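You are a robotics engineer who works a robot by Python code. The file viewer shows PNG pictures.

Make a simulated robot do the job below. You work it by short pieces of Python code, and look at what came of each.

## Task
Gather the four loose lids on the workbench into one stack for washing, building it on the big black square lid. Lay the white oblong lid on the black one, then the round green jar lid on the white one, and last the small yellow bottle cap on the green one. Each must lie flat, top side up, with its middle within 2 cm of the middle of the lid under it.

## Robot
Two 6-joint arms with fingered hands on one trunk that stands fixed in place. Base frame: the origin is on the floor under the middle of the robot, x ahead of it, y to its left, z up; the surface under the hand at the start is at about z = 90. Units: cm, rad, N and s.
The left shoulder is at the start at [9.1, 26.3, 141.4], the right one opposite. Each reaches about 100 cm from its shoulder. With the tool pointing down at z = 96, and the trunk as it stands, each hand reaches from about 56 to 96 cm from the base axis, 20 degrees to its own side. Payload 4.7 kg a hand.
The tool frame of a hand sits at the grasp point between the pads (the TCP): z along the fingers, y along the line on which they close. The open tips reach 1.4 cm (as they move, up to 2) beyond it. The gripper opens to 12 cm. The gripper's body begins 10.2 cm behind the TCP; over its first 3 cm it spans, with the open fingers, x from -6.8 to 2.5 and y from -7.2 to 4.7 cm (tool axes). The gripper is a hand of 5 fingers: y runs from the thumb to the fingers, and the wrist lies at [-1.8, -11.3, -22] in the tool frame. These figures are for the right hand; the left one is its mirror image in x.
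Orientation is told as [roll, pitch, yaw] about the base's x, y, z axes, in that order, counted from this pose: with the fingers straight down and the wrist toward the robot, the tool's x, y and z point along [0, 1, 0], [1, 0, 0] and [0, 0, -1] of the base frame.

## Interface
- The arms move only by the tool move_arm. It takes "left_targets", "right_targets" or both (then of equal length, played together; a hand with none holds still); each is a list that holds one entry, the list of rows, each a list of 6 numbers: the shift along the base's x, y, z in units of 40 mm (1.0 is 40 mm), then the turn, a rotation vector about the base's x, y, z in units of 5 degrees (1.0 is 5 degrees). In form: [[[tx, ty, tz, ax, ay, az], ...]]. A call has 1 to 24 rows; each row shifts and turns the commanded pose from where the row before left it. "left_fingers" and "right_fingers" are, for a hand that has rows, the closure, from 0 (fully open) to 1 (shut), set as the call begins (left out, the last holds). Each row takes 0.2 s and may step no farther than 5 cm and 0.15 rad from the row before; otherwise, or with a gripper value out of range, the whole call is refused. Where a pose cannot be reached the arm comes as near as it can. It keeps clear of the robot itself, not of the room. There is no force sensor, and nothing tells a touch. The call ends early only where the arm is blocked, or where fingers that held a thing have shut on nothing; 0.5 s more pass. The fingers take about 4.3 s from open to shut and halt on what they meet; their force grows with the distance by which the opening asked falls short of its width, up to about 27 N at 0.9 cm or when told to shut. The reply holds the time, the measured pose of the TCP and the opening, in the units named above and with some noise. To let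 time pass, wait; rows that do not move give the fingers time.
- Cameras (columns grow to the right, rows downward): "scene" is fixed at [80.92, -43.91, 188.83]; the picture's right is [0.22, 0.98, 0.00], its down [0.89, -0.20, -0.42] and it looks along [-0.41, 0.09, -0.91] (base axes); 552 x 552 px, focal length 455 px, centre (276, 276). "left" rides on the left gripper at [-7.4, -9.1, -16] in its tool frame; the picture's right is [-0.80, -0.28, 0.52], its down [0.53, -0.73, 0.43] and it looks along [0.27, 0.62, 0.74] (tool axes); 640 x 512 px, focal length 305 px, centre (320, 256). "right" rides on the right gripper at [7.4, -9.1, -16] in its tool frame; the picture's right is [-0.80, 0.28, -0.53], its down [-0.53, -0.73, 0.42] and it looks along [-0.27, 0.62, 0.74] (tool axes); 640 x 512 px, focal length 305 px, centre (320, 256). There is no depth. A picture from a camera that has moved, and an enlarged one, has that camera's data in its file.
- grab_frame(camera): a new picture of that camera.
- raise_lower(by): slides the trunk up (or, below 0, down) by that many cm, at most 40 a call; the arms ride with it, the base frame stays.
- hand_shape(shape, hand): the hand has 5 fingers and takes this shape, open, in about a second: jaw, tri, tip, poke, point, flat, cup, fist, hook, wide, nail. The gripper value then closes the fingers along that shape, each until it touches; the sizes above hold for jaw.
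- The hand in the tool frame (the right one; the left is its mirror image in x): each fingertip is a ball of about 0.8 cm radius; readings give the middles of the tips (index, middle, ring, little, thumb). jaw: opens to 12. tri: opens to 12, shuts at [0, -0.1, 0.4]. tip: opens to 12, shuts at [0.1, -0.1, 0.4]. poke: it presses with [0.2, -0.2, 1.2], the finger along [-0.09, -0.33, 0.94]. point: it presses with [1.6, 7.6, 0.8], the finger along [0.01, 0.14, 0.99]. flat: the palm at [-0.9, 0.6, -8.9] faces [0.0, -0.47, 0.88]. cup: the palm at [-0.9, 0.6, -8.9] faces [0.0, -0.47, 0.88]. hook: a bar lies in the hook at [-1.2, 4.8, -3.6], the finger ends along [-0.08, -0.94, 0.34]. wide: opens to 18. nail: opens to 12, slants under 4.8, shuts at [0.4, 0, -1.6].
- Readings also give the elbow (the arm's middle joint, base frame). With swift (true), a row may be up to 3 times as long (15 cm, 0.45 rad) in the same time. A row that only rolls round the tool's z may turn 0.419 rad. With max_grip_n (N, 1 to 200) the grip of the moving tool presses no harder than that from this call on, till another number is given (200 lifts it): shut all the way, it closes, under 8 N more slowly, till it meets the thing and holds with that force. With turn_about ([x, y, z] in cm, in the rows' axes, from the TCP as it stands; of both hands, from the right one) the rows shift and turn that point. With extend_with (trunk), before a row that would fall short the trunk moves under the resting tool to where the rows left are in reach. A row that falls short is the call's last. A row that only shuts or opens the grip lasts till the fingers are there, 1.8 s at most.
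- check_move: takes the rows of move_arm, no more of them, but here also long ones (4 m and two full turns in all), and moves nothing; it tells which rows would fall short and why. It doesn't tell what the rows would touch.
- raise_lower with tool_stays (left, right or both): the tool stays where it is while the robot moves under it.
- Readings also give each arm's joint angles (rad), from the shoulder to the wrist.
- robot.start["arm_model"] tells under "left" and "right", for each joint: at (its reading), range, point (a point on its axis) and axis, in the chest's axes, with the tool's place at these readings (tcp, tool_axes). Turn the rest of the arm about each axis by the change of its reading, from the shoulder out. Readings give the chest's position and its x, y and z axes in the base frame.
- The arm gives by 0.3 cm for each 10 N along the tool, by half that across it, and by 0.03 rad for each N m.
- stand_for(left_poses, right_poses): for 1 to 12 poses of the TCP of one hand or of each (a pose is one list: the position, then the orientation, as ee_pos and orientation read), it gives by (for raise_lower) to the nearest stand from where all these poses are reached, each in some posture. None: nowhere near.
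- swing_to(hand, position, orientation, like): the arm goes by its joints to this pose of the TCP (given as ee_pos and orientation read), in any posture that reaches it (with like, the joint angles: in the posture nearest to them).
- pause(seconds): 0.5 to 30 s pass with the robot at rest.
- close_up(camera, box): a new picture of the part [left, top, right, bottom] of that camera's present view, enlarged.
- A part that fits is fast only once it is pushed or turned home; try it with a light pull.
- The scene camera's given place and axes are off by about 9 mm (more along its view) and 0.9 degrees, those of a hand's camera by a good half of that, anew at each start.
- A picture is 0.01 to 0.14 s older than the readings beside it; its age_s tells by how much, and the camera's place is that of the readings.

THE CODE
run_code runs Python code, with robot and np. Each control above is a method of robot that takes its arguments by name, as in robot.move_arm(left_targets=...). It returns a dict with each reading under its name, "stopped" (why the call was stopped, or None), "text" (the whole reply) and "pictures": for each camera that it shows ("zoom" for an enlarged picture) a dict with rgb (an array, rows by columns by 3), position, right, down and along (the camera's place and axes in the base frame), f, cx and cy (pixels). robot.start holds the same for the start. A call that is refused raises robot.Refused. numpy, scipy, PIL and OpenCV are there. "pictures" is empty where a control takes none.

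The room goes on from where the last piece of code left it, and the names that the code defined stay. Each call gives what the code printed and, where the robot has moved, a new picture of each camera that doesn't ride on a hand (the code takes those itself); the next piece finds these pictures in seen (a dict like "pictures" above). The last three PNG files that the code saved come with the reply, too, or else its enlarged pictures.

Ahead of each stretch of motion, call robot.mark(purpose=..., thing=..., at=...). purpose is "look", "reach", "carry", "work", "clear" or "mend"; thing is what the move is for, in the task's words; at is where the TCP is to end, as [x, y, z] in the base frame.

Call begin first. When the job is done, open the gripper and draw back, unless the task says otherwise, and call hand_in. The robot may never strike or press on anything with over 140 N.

Request:
begin()

```text
The code runs in /workdir/runs/start0.
t: 0.0
left_ee_pos: [72.33, -10.58, 125.83]
left_orientation: [0.002, 0.002, -0.002]
left_grip_width: 11.94
left_shape: jaw
left_fingertips: [[-0.7, 6.78, 0.41], [1.35, 6.81, 0.52], [3.29, 6.97, -0.01], [5.08, 6.73, -2.17], [0.08, -6.88, 0.27]]
left_joint angles: [1.187, -0.346, 0.0, 1.389, -0.342, -1.901, 0.389]
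left_elbow: [41.94, 4.87, 124.53]
right_ee_pos: [45.63, -48.18, 110.98]
right_orientation: [0.002, 0.002, 0.0]
right_grip_width: 11.98
right_shape: jaw
right_fingertips: [[0.72, 6.74, 0.43], [-1.21, 6.83, 0.5], [-3.33, 6.9, -0.03], [-5.06, 6.69, -2.26], [-0.05, -6.91, 0.28]]
right_joint angles: [-0.136, 1.431, 0.0, 2.353, 0.915, -1.11, 0.843]
right_elbow: [7.41, -69.04, 133.96]
trunk travel left (down, up): [-87.7, 6.3]
chest position: [0.52, -0.41, 140.06]
chest axes: [[1.0, -0.0002, -0.0036], [0.0002, 1.0, 0.003], [0.0036, -0.003, 1.0]]
at 0 s; pictures: scene
```

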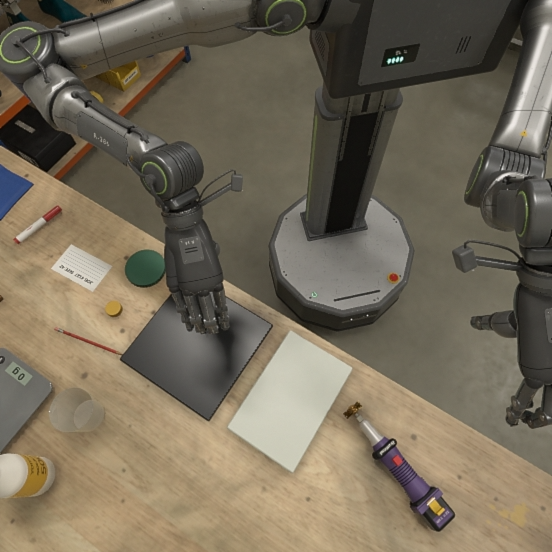

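```python
from PIL import Image
import json
print(robot.start.keys())
print(robot.start['arm_model'])
def save(p,name):
    Image.fromarray(p['rgb']).save(name)
s=robot.start['pictures']['scene']
print({k:v for k,v in s.items() if k!='rgb'})
z=robot.close_up(camera='scene',box=[90,220,370,500])
save(z['pictures']['zoom'],'z1.png'); Z1=z['pictures']['zoom']
print({k:v for k,v in Z1.items() if k!='rgb'},Z1['rgb'].shape)
r=robot.grab_frame(camera='right'); R0=r['pictures']['right']; save(R0,'r0.png')
l=robot.grab_frame(camera='left'); L0=l['pictures']['left']; save(L0,'l0.png')
print({k:v for k,v in R0.items() if k!='rgb'})
print({k:v for k,v in L0.items() if k!='rgb'})
```

```text
dict_keys(['stopped', 'text', 't', 'left_ee_pos', 'left_orientation', 'left_grip_width', 'left_shape', 'left_fingertips', 'left_joint angles', 'left_elbow', 'right_ee_pos', 'right_orientation', 'right_grip_width', 'right_shape', 'right_fingertips', 'right_joint angles', 'right_elbow', 'trunk travel left (down, up)', 'chest position', 'chest axes', 'pictures', 'arm_model'])
{'left': {'at': [1.18717, -0.3447, 0.0, 1.38928, -0.34296, -1.90119, 0.38921], 'range': [[-1.15192, 2.96706], [-0.40143, 2.56563], [0.0, 0.0], [0.03491, 2.51327], [-2.86234, 2.86234], [-2.00713, 2.00713], [-3.00197, 3.00197]], 'point': [[6.5, 19.55, 0.0], [8.57, 26.7, 1.32], [18.08, 20.46, -4.56], [41.48, 5.02, -15.41], [48.84, -0.08, -9.15], [59.9, -7.94, 8.38], [63.24, -7.97, 4.01]], 'axis': [[0.001, -0.9562, -0.2926], [0.3711, -0.2714, 0.8881], [0.0, 0.0, 0.0], [-0.5573, -0.8301, -0.0208], [-0.4991, 0.3548, -0.7906], [-0.3017, -0.9264, -0.2253], [-0.6066, 0.0042, 0.795]], 'slides': [False, False, False, False, False, False, False], 'tcp': [71.38, -9.84, -13.57], 'tool_axes': [[0.0001, 1.0, -0.0052], [1.0, 0.0, 0.006], [0.006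, -0.0052, -1.0]]}, 'right': {'at': [-0.13631, 1.43082, 0.0, 2.35288, 0.91368, -1.10968, 0.84247], 'range': [[-1.15192, 2.96706], [-0.40143, 2.56563], [0.0, 0.0], [0.03491, 2.51327], [-2.86234, 2.86234], [-2.00713, 2.00713], [-3.00197, 3.00197]], 'point': [[6.5, -18.7, 0.11], [6.2, -26.25, 0.16], [5.46, -38.93, -1.55], [6.96, -68.63, -5.93], [16.85, -64.02, -6.48], [33.33, -49.2, -6.38], [36.67, -49.22, -10.76]], 'axis': [[-0.0011, -0.9544, 0.2984], [-0.9912, 0.0405, 0.1261], [0.0, 0.0, 0.0], [0.1194, -0.139, 0.9831], [0.7437, 0.6685, 0.0042], [0.5938, -0.6634, 0.4554], [0.6061, -0.0035, -0.7954]], 'slides': [False, False, False, False, False, False, False], 'tcp': [44.79, -47.51, -28.36], 'tool_axes': [[-0.0003, 1.0, -0.0046], [1.0, 0.0003, 0.0054], [0.0054, -0.0046, -1.0]]}}
{'position': array([ 80.92, -43.91, 188.83]), 'right': array([0.2178, 0.976 , 0.    ]), 'down': array([ 0.8871, -0.198 , -0.4169]), 'along': array([-0.4069,  0.0908, -0.9089]), 'f': 454.9, 'cx': 276.0, 'cy': 276.0, 'age_s': 0.059}
{'position': array([ 80.92, -43.91, 188.83]), 'right': array([0.2178, 0.976 , 0.    ]), 'down': array([ 0.8871, -0.198 , -0.4169]), 'along': array([-0.4069,  0.0908, -0.9089]), 'f': 896.7, 'cx': 366.7, 'cy': 110.4, 'age_s': 0.059} (552, 552, 3)
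{'position': array([ 36.49, -40.87, 127.11]), 'right': array([ 0.2808, -0.804 ,  0.5241]), 'down': array([-0.7322, -0.5325, -0.4245]), 'along': array([ 0.6204, -0.2645, -0.7383]), 'f': 304.7, 'cx': 320.0, 'cy': 256.0, 'age_s': 0.035}
{'position': array([ 63.19, -17.89, 141.85]), 'right': array([-0.2811, -0.8035, -0.5248]), 'down': array([-0.7326,  0.5329, -0.4235]), 'along': array([ 0.62  ,  0.2654, -0.7383]), 'f': 304.7, 'cx': 320.0, 'cy': 256.0, 'age_s': 0.044}
at 0 s; pictures: z1.png, r0.png, l0.png
```

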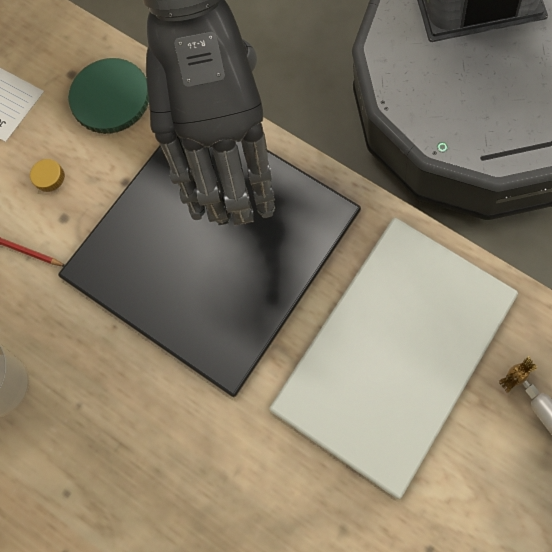

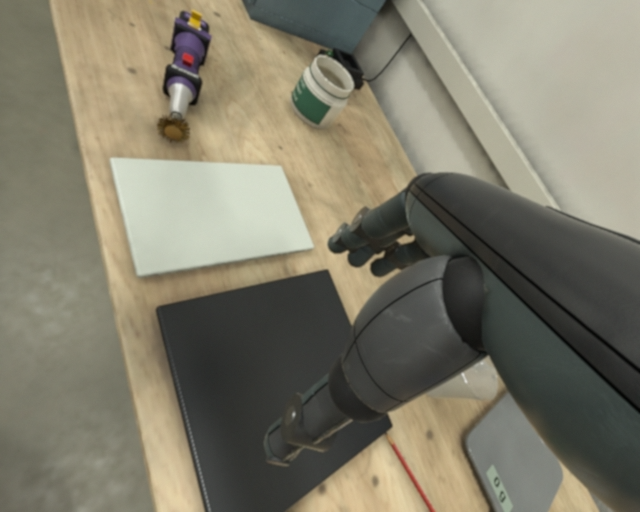

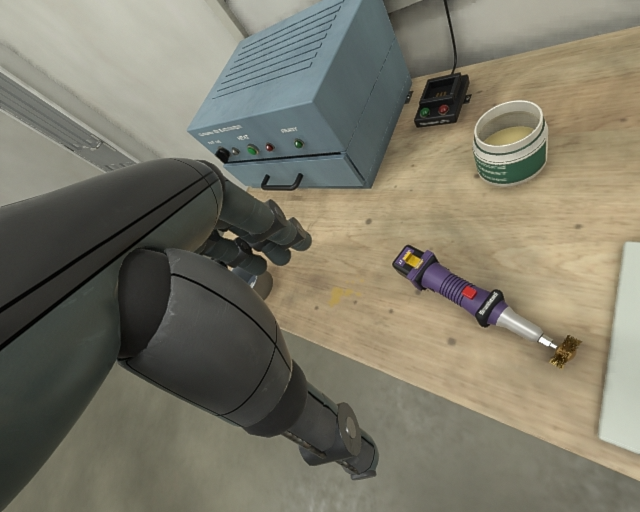

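```python
def ray(p,u,v):
    d=np.array(p['along'])+np.array(p['right'])*(u-p['cx'])/p['f']+np.array(p['down'])*(v-p['cy'])/p['f']
    return np.array(p['position'],float),d/np.linalg.norm(d)
def onz(p,u,v,z):
    o,d=ray(p,u,v); return o+d*(z-o[2])/d[2]
def proj(p,X):
    X=np.array(X,float)-p['position']; a=X@p['along']
    return np.stack([p['cx']+p['f']*(X@p['right'])/a,p['cy']+p['f']*(X@p['down'])/a],-1)
def tri(obs):
    A=np.zeros((3,3));b=np.zeros(3);rs=[]
    for p,u,v in obs:
        o,d=ray(p,u,v);M=np.eye(3)-np.outer(d,d);A+=M;b+=M@o;rs.append((M,o))
    X=np.linalg.solve(A,b);return X.round(2),[round(float(np.linalg.norm(M@(X-o))),2) for M,o in rs]
np.set_printoptions(precision=2,suppress=True)
for n,a,b in [('w near black,edge',(396,217),(137,274)),('w',(517,291),(111,158)),('w',(400,497),(281,165)),('w',(271,408),(313,246)),('b',(360,206),(157,308)),('b',(235,394),(328,269)),('b',(60,273),(391,425))]:
    print(n,tri([(Z1,*a),(R0,*b)]),onz(Z1,*a,91),onz(R0,*b,91))
def cu(cam,box,name):
    p=robot.close_up(camera=cam,box=box)['pictures']['zoom'];save(p,name);return p
Zw=cu('scene',[215,320,375,480],'a.png')
Zg=cu('scene',[90,235,182,327],'b.png')
Rw=cu('right',[90,130,350,338],'c.png')
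```

```text
w near black,edge (array([ 50.58, -34.04,  89.87]), [0.37, 0.37]) [ 50.88 -33.79  91.  ] [ 50.17 -34.61  91.  ]
w (array([ 61.97, -22.91,  90.14]), [0.32, 0.32]) [ 62.03 -22.77  91.  ] [ 61.41 -23.66  91.  ]
w (array([ 79.43, -40.58,  90.85]), [0.42, 0.42]) [ 79.45 -40.16  91.  ] [ 79.23 -41.01  91.  ]
w (array([ 68.1 , -51.74,  90.7 ]), [0.43, 0.43]) [ 68.24 -51.3   91.  ] [ 67.77 -52.08  91.  ]
b (array([ 48.31, -37.87,  89.77]), [0.44, 0.44]) [ 48.7  -37.51  91.  ] [ 47.92 -38.4   91.  ]
b (array([ 65.8 , -55.35,  90.75]), [0.61, 0.61]) [ 66.04 -54.74  91.  ] [ 65.5  -55.86  91.  ]
b (array([ 48.64, -72.08,  90.92]), [0.54, 0.54]) [ 49.07 -71.63  91.  ] [ 48.35 -72.55  91.  ]
at 0 s; pictures: a.png, b.png, c.png
```

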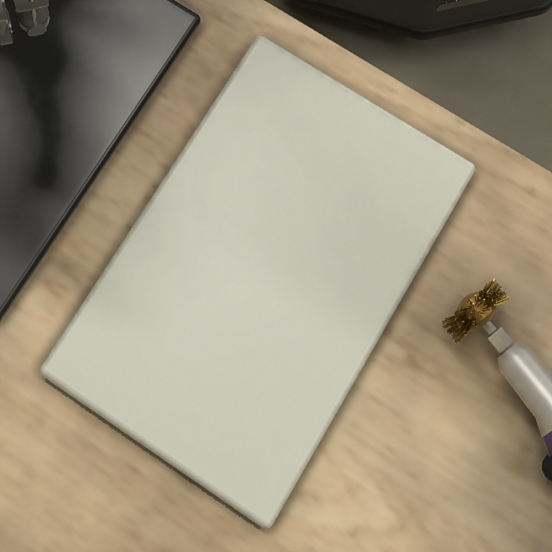

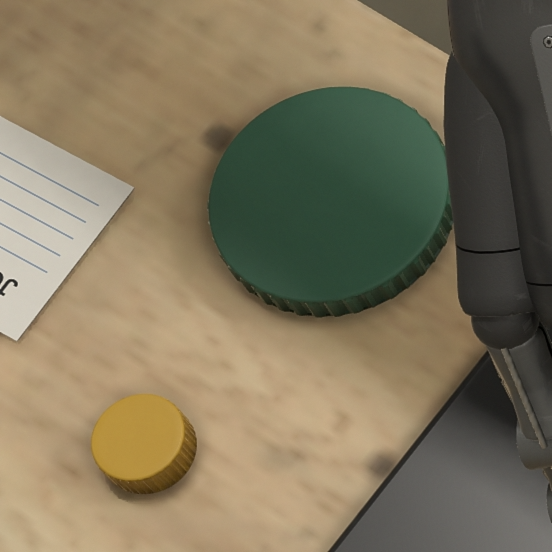

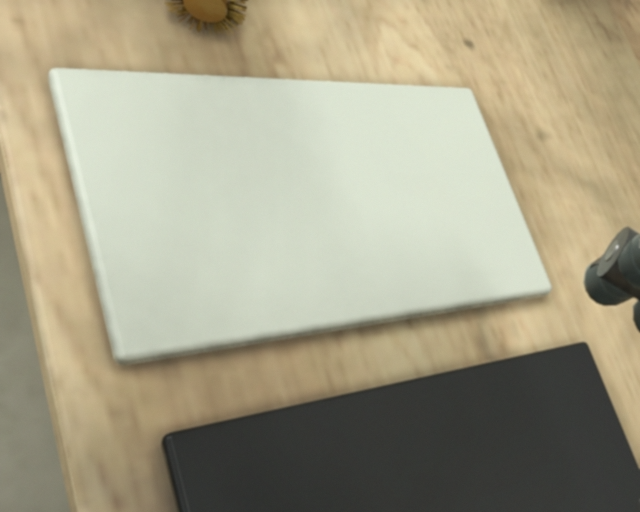

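```python
Ra=cu('right',[105,245,212,330],'a.png')
Rb=cu('right',[255,210,362,295],'b.png')
La=cu('left',[533,390,640,475],'c.png')
```

```text
at 0 s; pictures: a.png, b.png, c.png
```

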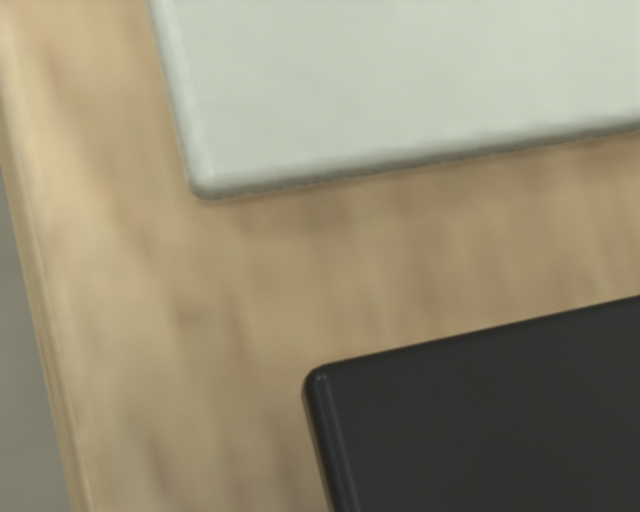

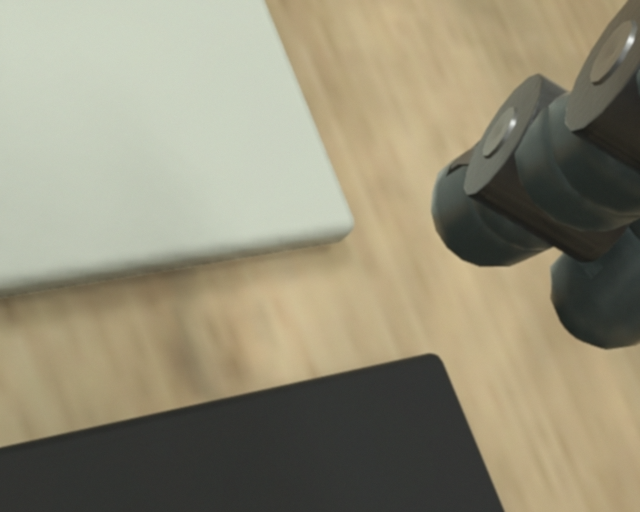

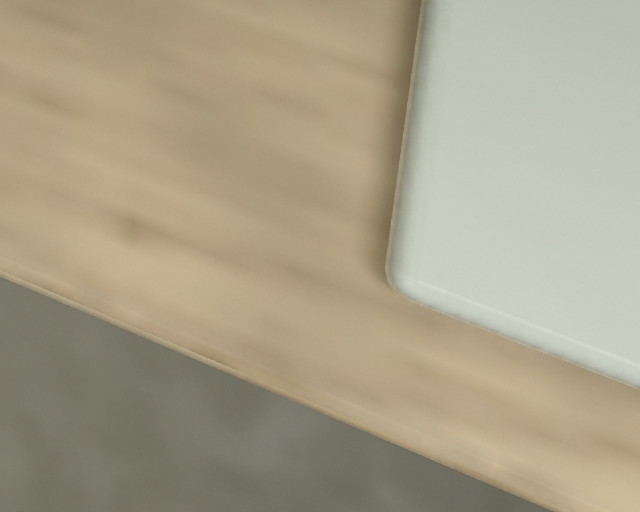

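```python
Sa=cu('scene',[175,375,267,467],'a.png')
Sb=cu('scene',[262,300,354,392],'b.png')
Sc=cu('scene',[250,400,342,492],'c.png')
```

```text
at 0 s; pictures: a.png, b.png, c.png
```

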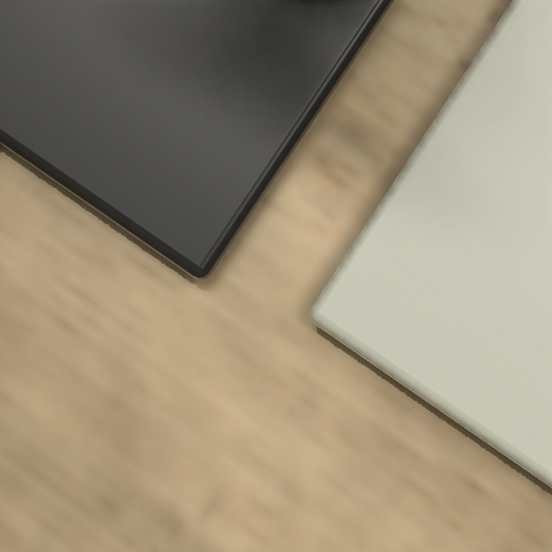

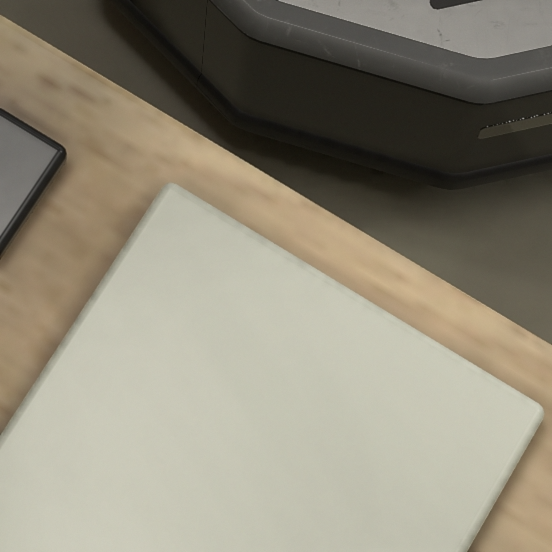

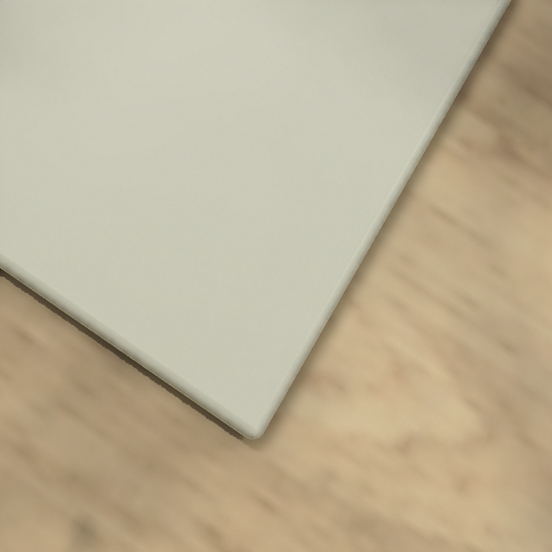

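```python
import cv2
def mosaic(cam,n=3):
    W,H=(552,552) if cam=='scene' else (640,512)
    base=robot.grab_frame(camera=cam)['pictures'][cam]
    out=np.zeros((H*n,W*n,3),np.uint8)
    P=dict(base);P['f']=base['f']*n;P['cx']=base['cx']*n;P['cy']=base['cy']*n
    for i in range(n):
        for j in range(n):
            t=robot.close_up(camera=cam,box=[W*i//n,H*j//n,W*(i+1)//n,H*(j+1)//n])['pictures']['zoom']
            out[j*H:(j+1)*H,i*W:(i+1)*W]=t['rgb']
    P['rgb']=out
    return P
MS=mosaic('scene',4);MR=mosaic('right',4);ML=mosaic('left',4)
def top(p,z,x0=20,x1=100,y0=-95,y1=5,s=10):
    xs=np.arange(x1,x0,-1/s);ys=np.arange(y1,y0,-1/s)
    X,Y=np.meshgrid(xs,ys,indexing='ij')
    Pw=np.stack([X,Y,np.full_like(X,z)],-1)
    uv=proj(p,Pw).astype(np.float32)-0.5
    uv[((Pw-p['position'])@p['along'])<=0]=-10
    return cv2.remap(p['rgb'],uv[...,0],uv[...,1],cv2.INTER_LINEAR)
for n,p in [('a',MS),('b',MR),('c',ML)]:
    Image.fromarray(top(p,90)).save(n+'.png')
```

```text
at 0 s; pictures: a.png, b.png, c.png
```

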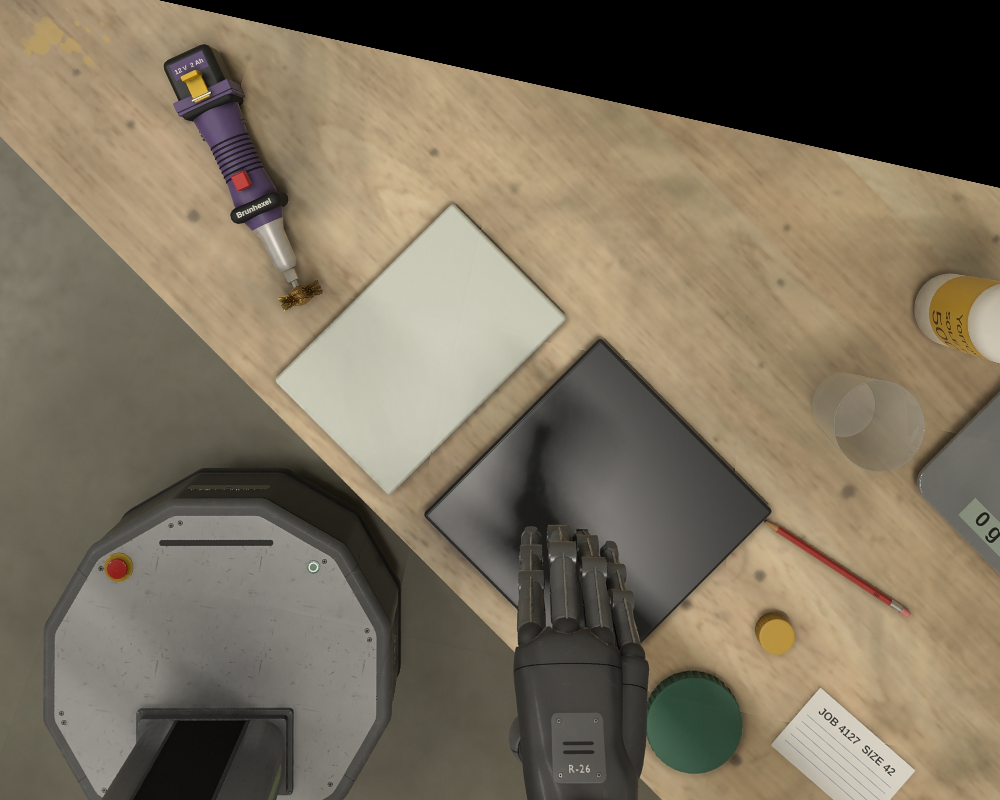

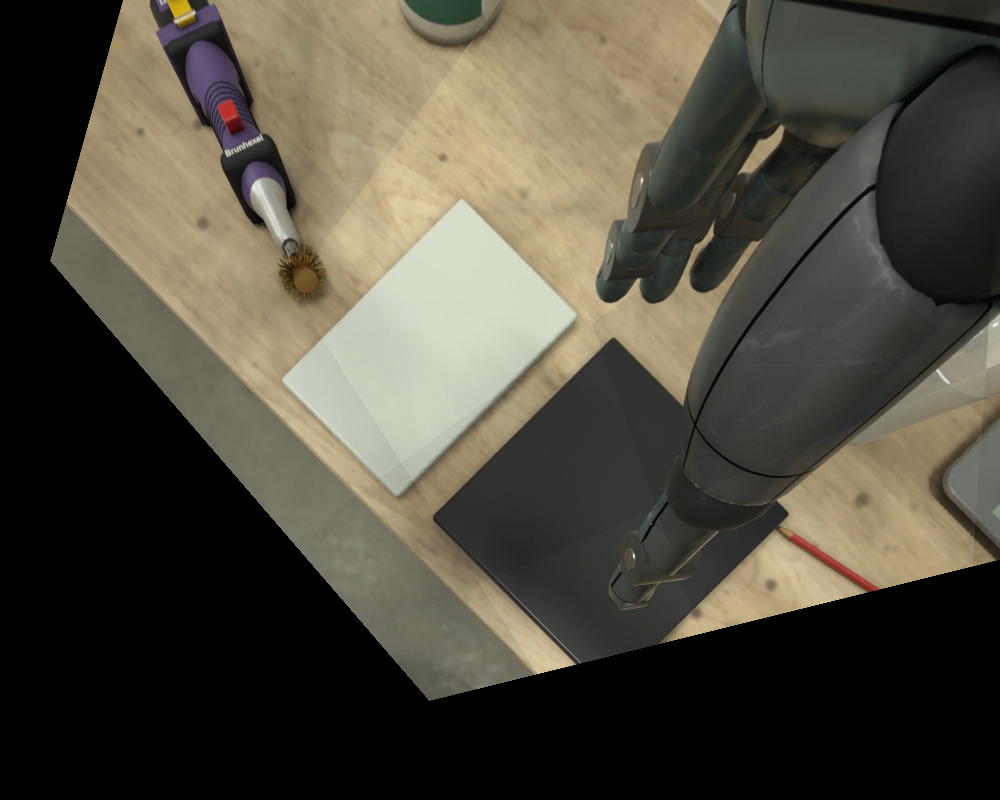

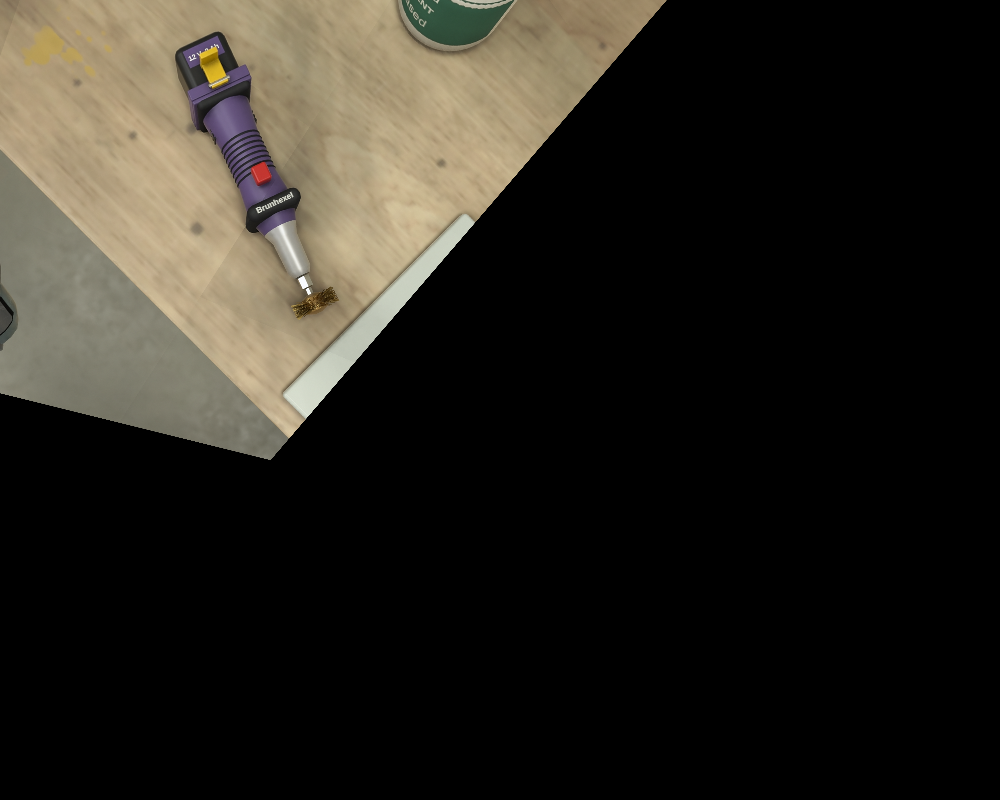

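```python
from scipy.optimize import least_squares
from scipy.spatial.transform import Rotation as Rot
def woodmask(im):
    h=cv2.cvtColor(cv2.GaussianBlur(im,(0,0),1.5),cv2.COLOR_RGB2HSV).astype(int)
    m=(h[...,0]>=12)&(h[...,0]<=24)&(h[...,1]>45)&(h[...,1]<150)&(h[...,2]>95)
    return cv2.morphologyEx(m.astype(np.uint8),cv2.MORPH_CLOSE,np.ones((5,5),np.uint8))
def hp(im):
    g=np.log(cv2.cvtColor(im,cv2.COLOR_RGB2GRAY).astype(np.float32)+5)
    return cv2.GaussianBlur(g,(0,0),1.3)-cv2.GaussianBlur(g,(0,0),6)
def match(pa,pb,z=90,x0=10,x1=110,y0=-105,y1=15,s=10,w=24,R=24,step=30,th=0.72):
    A=top(pa,z,x0,x1,y0,y1,s);B=top(pb,z,x0,x1,y0,y1,s)
    k=np.ones((2*w+15,2*w+15),np.uint8)
    ma=cv2.erode(woodmask(A),k);mb=cv2.erode(woodmask(B),k);a=hp(A);b=hp(B);out=[]
    for i in range(w+R,A.shape[0]-w-R-1,step):
        for j in range(w+R,A.shape[1]-w-R-1,step):
            if not ma[i,j]:continue
            r=cv2.matchTemplate(b[i-w-R:i+w+R+1,j-w-R:j+w+R+1],a[i-w:i+w+1,j-w:j+w+1],cv2.TM_CCOEFF_NORMED)
            ii,jj=np.unravel_index(r.argmax(),r.shape)
            if r.max()<th or ii in(0,2*R) or jj in(0,2*R) or not mb[i+ii-R,j+jj-R]:continue
            q=r[ii-1:ii+2,jj-1:jj+2]
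            g=np.array([q[2,1]-q[0,1],q[1,2]-q[1,0]])/2
            hxy=(q[2,2]+q[0,0]-q[0,2]-q[2,0])/4
            Hh=np.array([[q[2,1]+q[0,1]-2*q[1,1],hxy],[hxy,q[1,2]+q[1,0]-2*q[1,1]]])
            d=-np.linalg.solve(Hh,g)
            if abs(d).max()>1.5: continue
            Pa=[x1-i/s,y1-j/s,z];Pb=[x1-(i+ii-R+d[0])/s,y1-(j+jj-R+d[1])/s,z]
            out.append((*proj(pa,Pa),*proj(pb,Pb),r.max(),*Pa[:2],*(np.array(Pb)-Pa)[:2]))
    return np.array(out)
mSR=match(MS,MR);mSL=match(MS,ML);mRL=match(MR,ML)
print(len(mSR),len(mSL),len(mRL))
print(mSR[::4,4:]);print(mSL[::5,4:]);print(mRL[::4,4:])
```

```text
42 45 59
[[  0.93  93.2  -22.8   -0.58  -0.85]
 [  0.97  90.2  -31.8   -0.51  -0.86]
 [  0.98  87.2  -28.8   -0.57  -0.86]
 [  0.99  87.2  -40.8   -0.5   -0.9 ]
 [  0.95  84.2   -7.8   -0.74  -0.98]
 [  0.93  84.2  -34.8   -0.57  -0.88]
 [  0.94  84.2  -46.8   -0.48  -0.95]
 [  0.96  81.2  -10.8   -0.76  -0.97]
 [  0.95  81.2  -49.8   -0.51  -0.99]
 [  0.93  78.2  -49.8   -0.54  -0.96]
 [  0.82  51.2  -82.8   -0.86  -1.39]]
[[  0.81  96.2    1.2   -0.96  -0.07]
 [  0.91  93.2   -1.8   -1.03  -0.09]
 [  0.96  90.2   -1.8   -1.07  -0.1 ]
 [  0.98  90.2  -31.8   -0.98  -0.6 ]
 [  0.92  87.2  -25.8   -1.08  -0.49]
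 [  0.97  87.2  -40.8   -1.04  -0.75]
 [  0.99  84.2  -31.8   -1.1   -0.62]
 [  0.98  81.2  -28.8   -1.2   -0.57]
 [  0.97  78.2  -28.8   -1.26  -0.58]]
[[  0.99 105.2  -19.8   -0.28   0.51]
 [  0.98 105.2  -55.8   -0.56   0.03]
 [  0.98 102.2  -28.8   -0.37   0.34]
 [  0.98  99.2  -25.8   -0.36   0.39]
 [  0.98  96.2  -28.8   -0.4    0.35]
 [  0.97  93.2  -28.8   -0.41   0.34]
 [  0.95  90.2  -25.8   -0.42   0.42]
 [  0.81  90.2  -37.8   -0.5    0.2 ]
 [  0.94  87.2   -7.8   -0.37   0.77]
 [  0.91  87.2  -37.8   -0.51   0.19]
 [  0.98  84.2  -10.8   -0.37   0.75]
 [  0.98  84.2  -37.8   -0.55   0.16]
 [  0.92  81.2  -13.8   -0.47   0.64]
 [  0.97  78.2  -10.8   -0.49   0.72]
 [  0.89  72.2  -16.8   -0.6    0.62]]
at 0 s; pictures: none, as the robot has not moved
```

```python
R0m=np.array([[0,1,0],[1,0,0],[0,0,-1]],float).T
def Rtool(o): return Rot.from_euler('xyz',o).as_matrix()@R0m
def corr(p,e):
    C=np.stack([p['right'],p['down'],p['along']],1)
    U,_,Vt=np.linalg.svd(C);C=U@Vt
    q=dict(p);q['position']=np.array(p['position'])+C@e[:3]
    C2=C@Rot.from_rotvec(e[3:6]).as_matrix()
    q['right'],q['down'],q['along']=C2.T
    return q
def onzv(p,uv,z):
    uv=np.atleast_2d(uv)
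    d=p['along']+np.outer((uv[:,0]-p['cx'])/p['f'],p['right'])+np.outer((uv[:,1]-p['cy'])/p['f'],p['down'])
    return p['position']+d*((z-p['position'][2])/d[:,2])[:,None]
sigS=np.array([.5,.5,.9,.009,.009,.009]);sigH=np.array([.28,.28,.4,.005,.005,.005])
def res(x):
    s_,r_,l_=corr(MS,x[:6]),corr(MR,x[6:12]),corr(ML,x[12:18]);h=x[18];o=[]
    for a,b,m in[(s_,r_,mSR),(s_,l_,mSL),(r_,l_,mRL)]:
        o.append(((onzv(a,m[:,:2],h)-onzv(b,m[:,2:4],h))[:,:2]/0.03).ravel())
    o+= [x[:6]/sigS,x[6:12]/sigH,x[12:18]/sigH,[(h-90)/1]]
    return np.concatenate(o)
f=least_squares(res,np.r_[np.zeros(18),90],loss='soft_l1')
np.set_printoptions(precision=3)
print(f.x[:6],f.x[6:12],f.x[12:18],f.x[18],np.std(f.fun));print(np.sqrt(np.diag(np.linalg.inv(f.jac.T@f.jac))))
st=robot.start
def tips(st,h): return np.array(st[h+'_ee_pos'])+np.array(st[h+'_fingertips'])@Rtool(st[h+'_orientation']).T
def overlay(p,pts,r=0.8,col=(255,0,0),im=None):
    im=p['rgb'].copy() if im is None else im
    for X in pts:
        u,v=proj(p,X);d=(X-p['position'])@p['along']
        cv2.circle(im,(int(u),int(v)),int(p['f']*r/d),col,1)
    return im
for n,p,e,h,box in[('a',MR,f.x[6:12],'right',(950,750,1850,1950)),('b',ML,f.x[12:18],'left',(800,750,1700,1950)),('c',MS,f.x[:6],'right',(600,1000,1100,1500))]:
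    im=overlay(p,tips(st,h));im=overlay(corr(p,e),tips(st,h),col=(0,255,0),im=im)
    Image.fromarray(im).crop(box).save(n+'.png')
```

```text
[ 0.204 -0.88  -0.059  0.001 -0.009  0.002] [ 0.012 -0.091 -0.297 -0.001 -0.008  0.   ] [ 0.275 -0.08   0.869 -0.001  0.001  0.   ] 90.13784156647982 0.6638290987923638
[0.26  0.473 0.632 0.003 0.002 0.003 0.221 0.264 0.411 0.002 0.002 0.002
 0.324 0.222 0.415 0.002 0.002 0.003 0.558]
at 0 s; pictures: a.png, b.png, c.png
```

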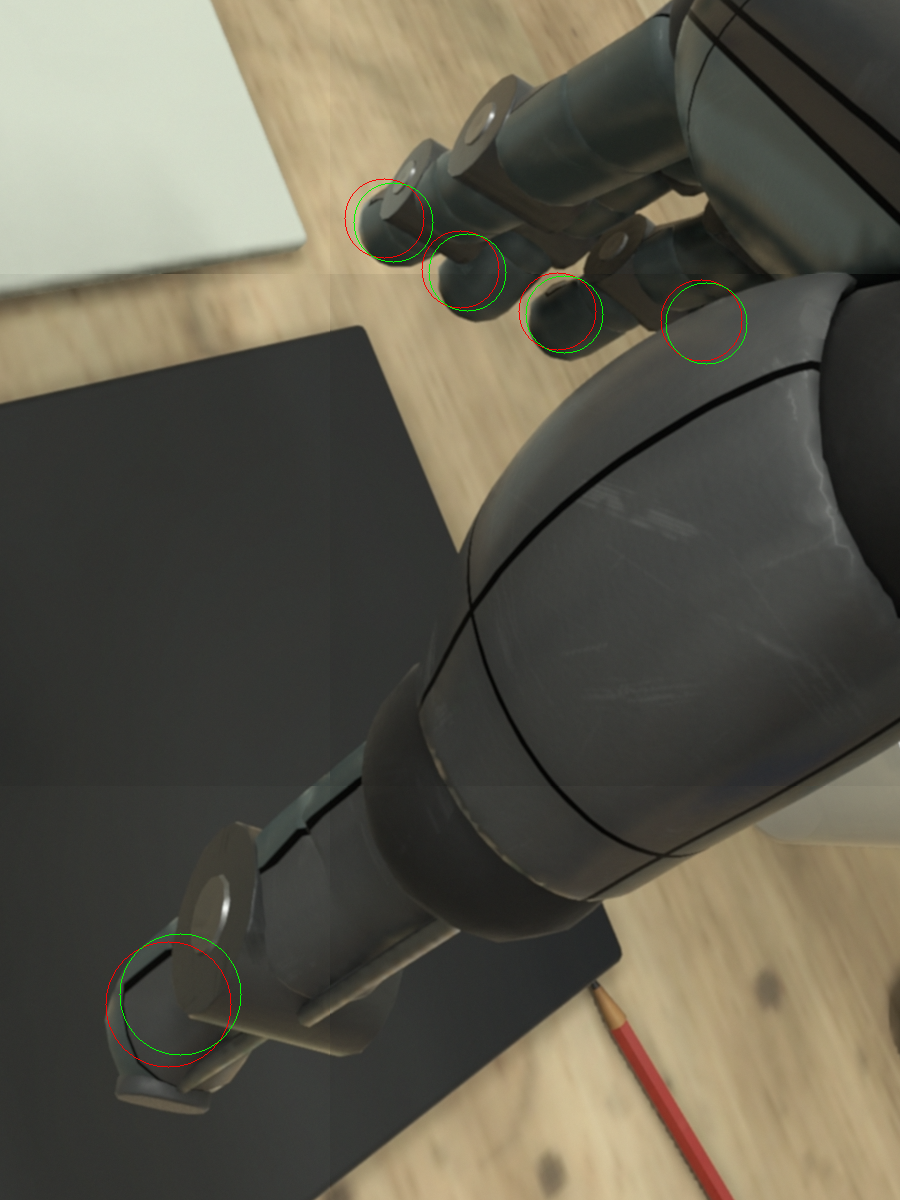

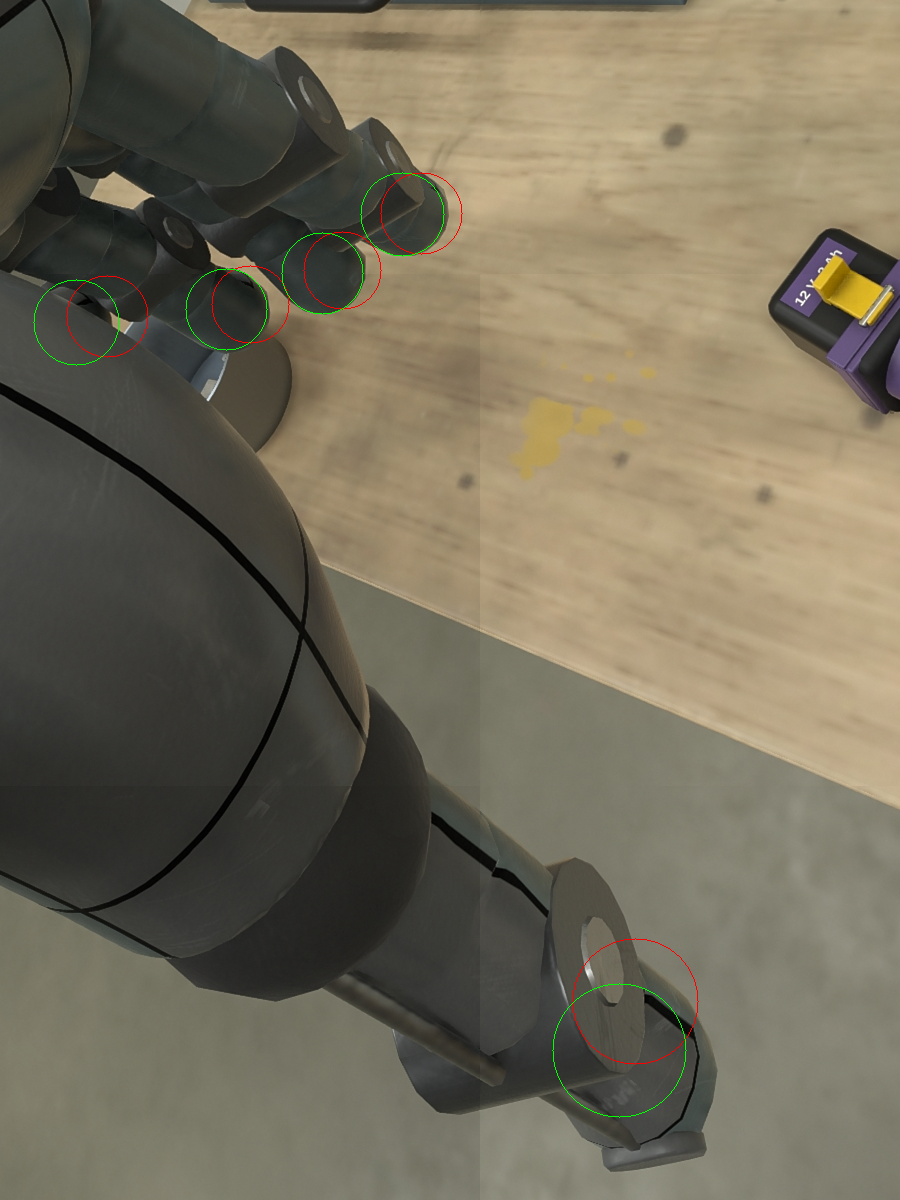

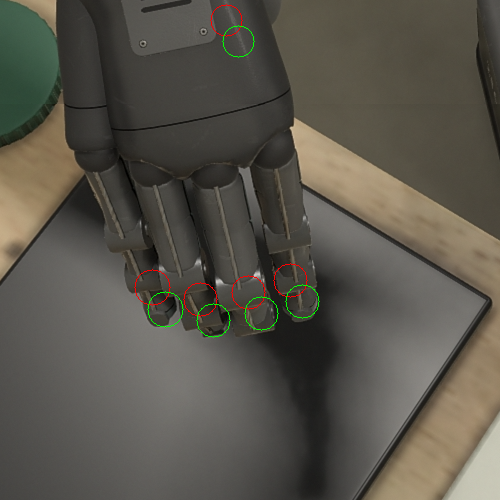

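```python
tR=np.array([[398,228],[477,282],[567,320],[170,1025]])+[950,750]
tL=np.array([[410,216],[326,274],[231,310],[648,1080]])+[800,750]
wt=np.array([4,4,4,12])[:,None]
fR=np.array([[480,123],[614,246],[212,915],[163,1098],[302,1018]])+[950,750]
fL=np.array([[314,100],[179,232],[603,962],[655,1155],[502,1076]])+[800,750]
def res2(x):
    r_,l_=corr(MR,x[6:12]),corr(ML,x[12:18])
    o=[res(x),((proj(r_,tips(st,'right')[[0,1,2,4]])-tR)/wt).ravel(),((proj(l_,tips(st,'left')[[0,1,2,4]])-tL)/wt).ravel()]
    return np.concatenate(o)
f=least_squares(res2,f.x,loss='soft_l1',f_scale=2)
print(f.x[:6],f.x[6:12],f.x[12:18],f.x[18],np.std(f.fun));print(np.sqrt(np.diag(np.linalg.inv(f.jac.T@f.jac))));print(f.fun[-16:])
eS,eR,eL,HT=f.x[:6],f.x[6:12],f.x[12:18],f.x[18]
CS,CR,CL=corr(MS,eS),corr(MR,eR),corr(ML,eL)
# bench frame: a = into the bench, b = to the left along the edge
ea=np.array([1,-1,0])/2**.5;eb=np.array([1,1,0])/2**.5
def W(a,b,z): return a*ea+b*eb+np.array([0,0,z])
def B(X): X=np.array(X);return np.stack([X@ea,X@eb,X[...,2]],-1)
def topb(p,z,a0=52,a1=92,b0=-48,b1=36,s=12,grid=True):
    A_,B_=np.meshgrid(np.arange(a1,a0,-1/s),np.arange(b1,b0,-1/s),indexing='ij')
    Pw=A_[...,None]*ea+B_[...,None]*eb+np.array([0,0,z])
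    uv=proj(p,Pw).astype(np.float32)-0.5
    uv[((Pw-p['position'])@p['along'])<=0]=-10
    im=cv2.remap(p['rgb'],uv[...,0],uv[...,1],cv2.INTER_LINEAR)
    if grid:
        for a in range(int(np.ceil(a0/5))*5,int(a1),5):
            cv2.putText(im,str(a),(0,int((a1-a)*s)),0,.4,(255,0,0))
            for b in range(int(np.ceil(b0/5))*5,int(b1),5):
                cv2.drawMarker(im,(int((b1-b)*s),int((a1-a)*s)),(255,0,0),0,5)
                cv2.putText(im,str(b),(int((b1-b)*s),10),0,.4,(255,0,0))
    return im
for n,p in [('a',CS),('b',CR),('c',CL)]:
    Image.fromarray(topb(p,HT+0.8)).save(n+'.png')
```

```text
[ 0.398 -0.5   -0.234  0.002 -0.01  -0.   ] [-0.044 -0.208 -0.021 -0.    -0.009 -0.001] [ 0.14  -0.139  1.201 -0.002  0.001 -0.001] 89.83451409770434 0.667916149270661
[0.107 0.264 0.164 0.003 0.001 0.002 0.06  0.057 0.133 0.001 0.001 0.001
 0.05  0.047 0.117 0.002 0.001 0.002 0.182]
[-0.05   0.254 -1.    -0.565  0.953  0.515  0.982 -0.572 -0.059 -0.06
  0.376  0.414 -0.031  0.3   -1.163 -0.622]
at 0 s; pictures: a.png, b.png, c.png
```

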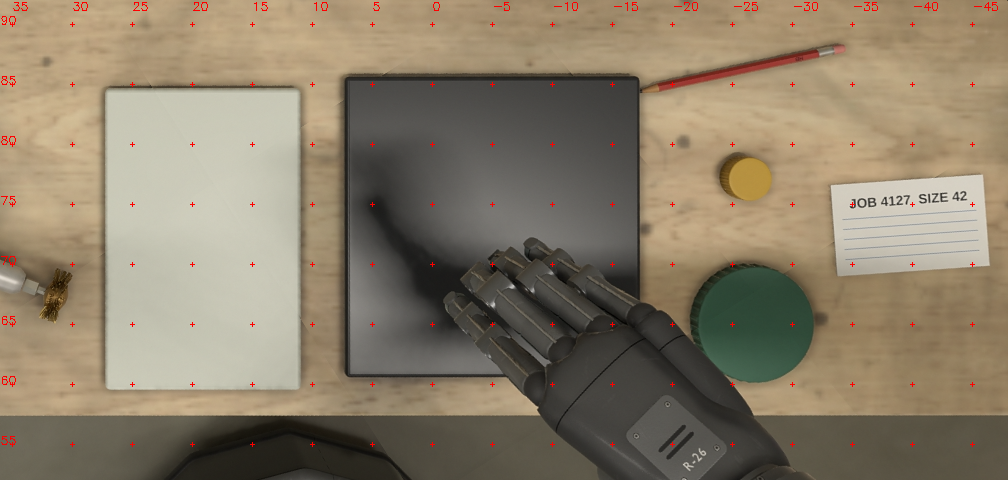

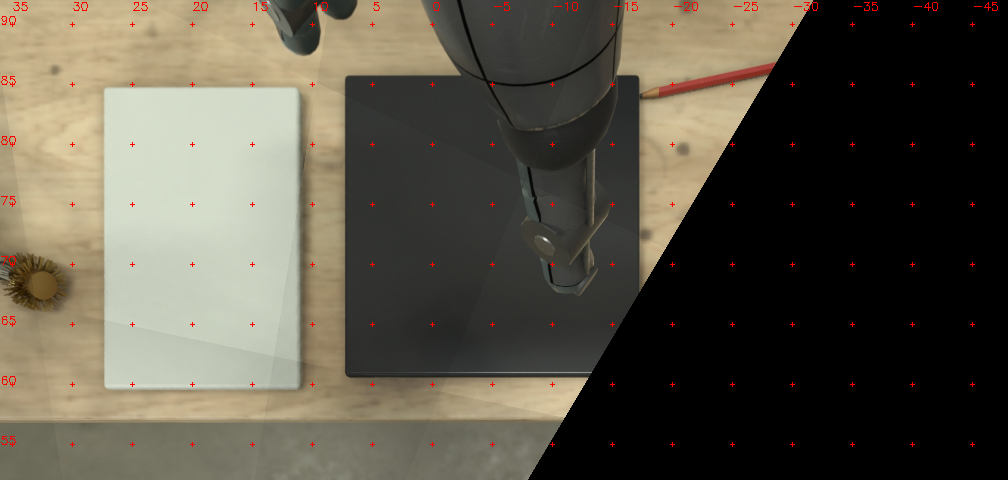

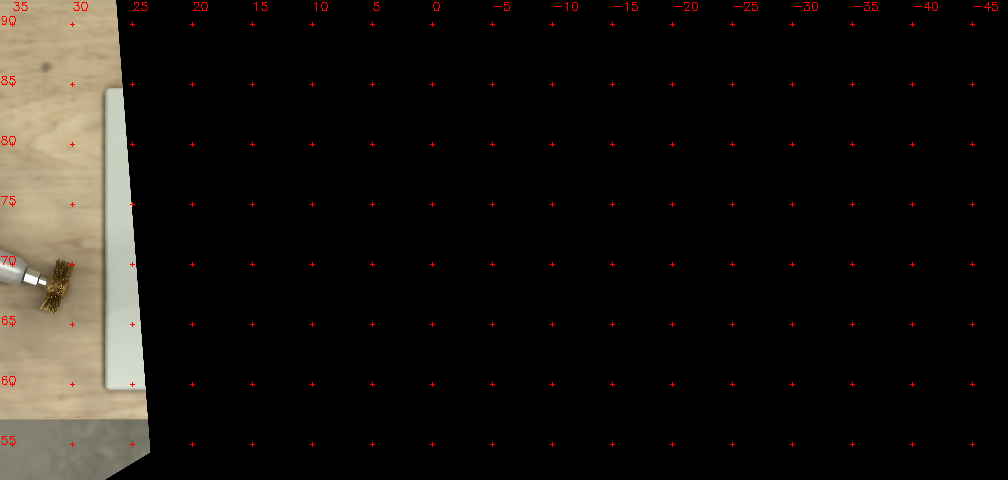

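```python
rows=[]
def strip(p,which):
    s=100;z=HT
    if which=='far': return np.rot90(topb(p,z,83.2,86.2,25.8,27.0,s,False))
    if which=='near': return np.rot90(topb(p,z,58.1,61.1,25.8,27.0,s,False))
    if which=='left': return topb(p,z,62,63.2,25.7,28.7,s,False)
    if which=='right': return topb(p,z,62,63.2,9.5,12.5,s,False)
im=np.vstack([np.hstack([cv2.resize(np.ascontiguousarray(strip(p,w)),(300,120)) for w in['far','near','left','right']]) for p in(CS,CR,CL)])
for k in range(0,1200,50): cv2.line(im,(k,115),(k,125),(255,0,0));cv2.line(im,(k,235),(k,245),(255,0,0))
Image.fromarray(im).save('a.png')
im=np.hstack([topb(p,HT,81,88,8,14,70,False) for p in (CS,CR)]);Image.fromarray(im).save('b.png')
im=np.hstack([topb(p,HT+2,62,80,24,38,28,True) for p in (CS,CR,CL)]);Image.fromarray(im).save('c.png')
print(B(CS['position']),B(CR['position']),B(CL['position']))
```

```text
[ 87.754  26.315 189.251] [ 54.684  -2.9   127.191] [ 57.809  32.696 140.949]
at 0 s; pictures: a.png, b.png, c.png
```

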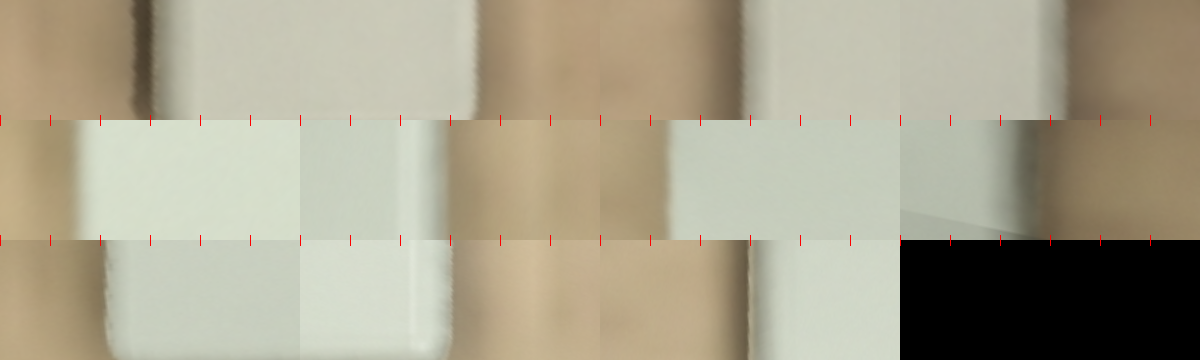

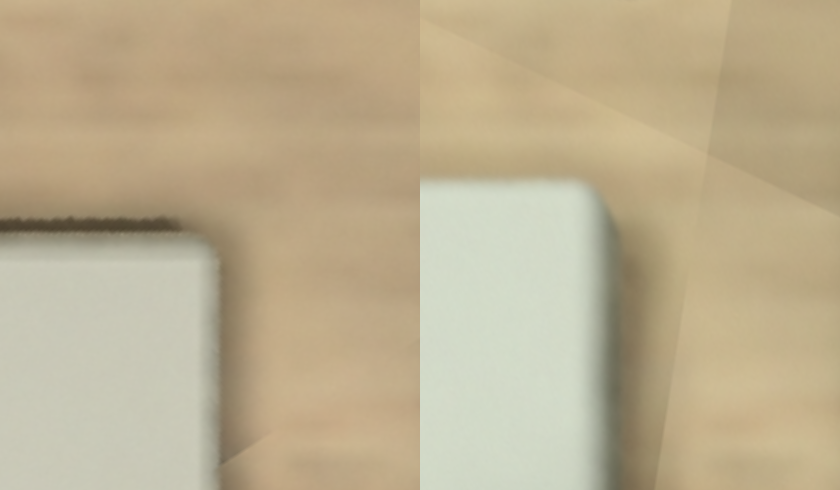

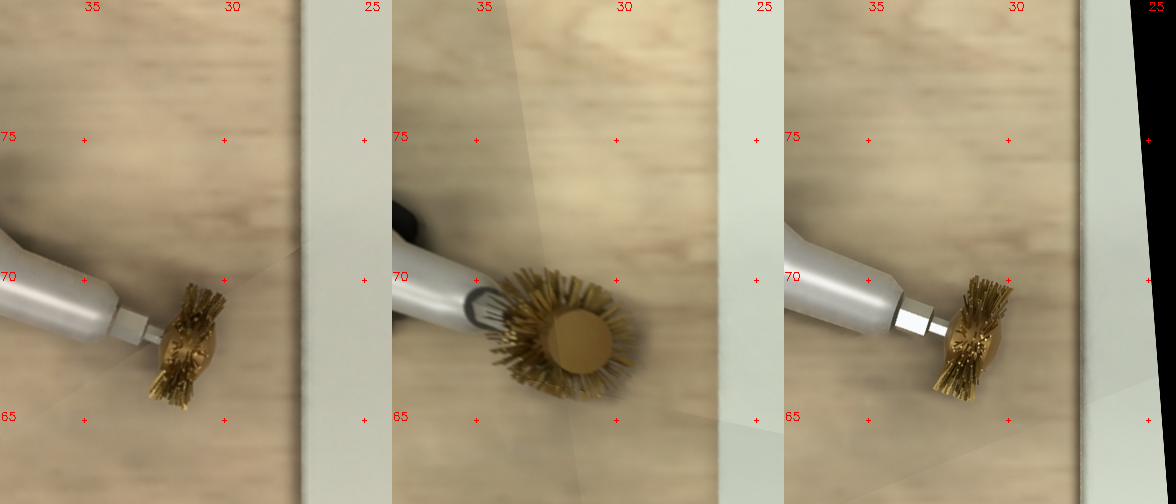

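```python
cmdP=np.array(st['right_ee_pos'],float);cmdR=Rot.from_euler('xyz',[0,0,0])
def rows_for(poses):
    p,r=cmdP,cmdR;rows=[]
    for P,R in poses:
        rows.append([*((np.array(P)-p)/4).tolist(),*(np.degrees((R*r.inv()).as_rotvec())/5).tolist()]);p,r=np.array(P),R
    return rows
def Y(d,pitch=0,roll=0): return Rot.from_euler('xyz',[roll,pitch,d],degrees=True)
seq=[(W(72,19.1,96),Y(45)),(W(72,19.1,89.6),Y(45)),(W(72,19.1,94),Y(45)),(W(73,-5,94),Y(45)),(W(73,-5,90.6),Y(45)),(W(73,-5,98),Y(45)),(W(65,-26.7,98),Y(0)),(W(65,-26.7,91.3),Y(0)),(W(73,-5,95),Y(0)),(W(77.2,-26.2,91.3),Y(0))]
print(robot.check_move(right_targets=[rows_for(seq)])['text'])
```

```text
right hand would fall short: row 7 (row 7: the arm can't take that pose from this posture; short by 5.5 cm and 0.192 rad; another posture of the arm reaches the last pose; with extend_with the robot looks for a place from which the rows are in reach)
right fingertips at the last pose, as now bent (base frame): [[42.7, -72.3, 91.0], [42.7, -74.3, 90.9], [42.8, -76.3, 91.4], [42.6, -78.1, 93.6], [29.0, -73.0, 91.2]]
at 0 s; pictures: scene
```

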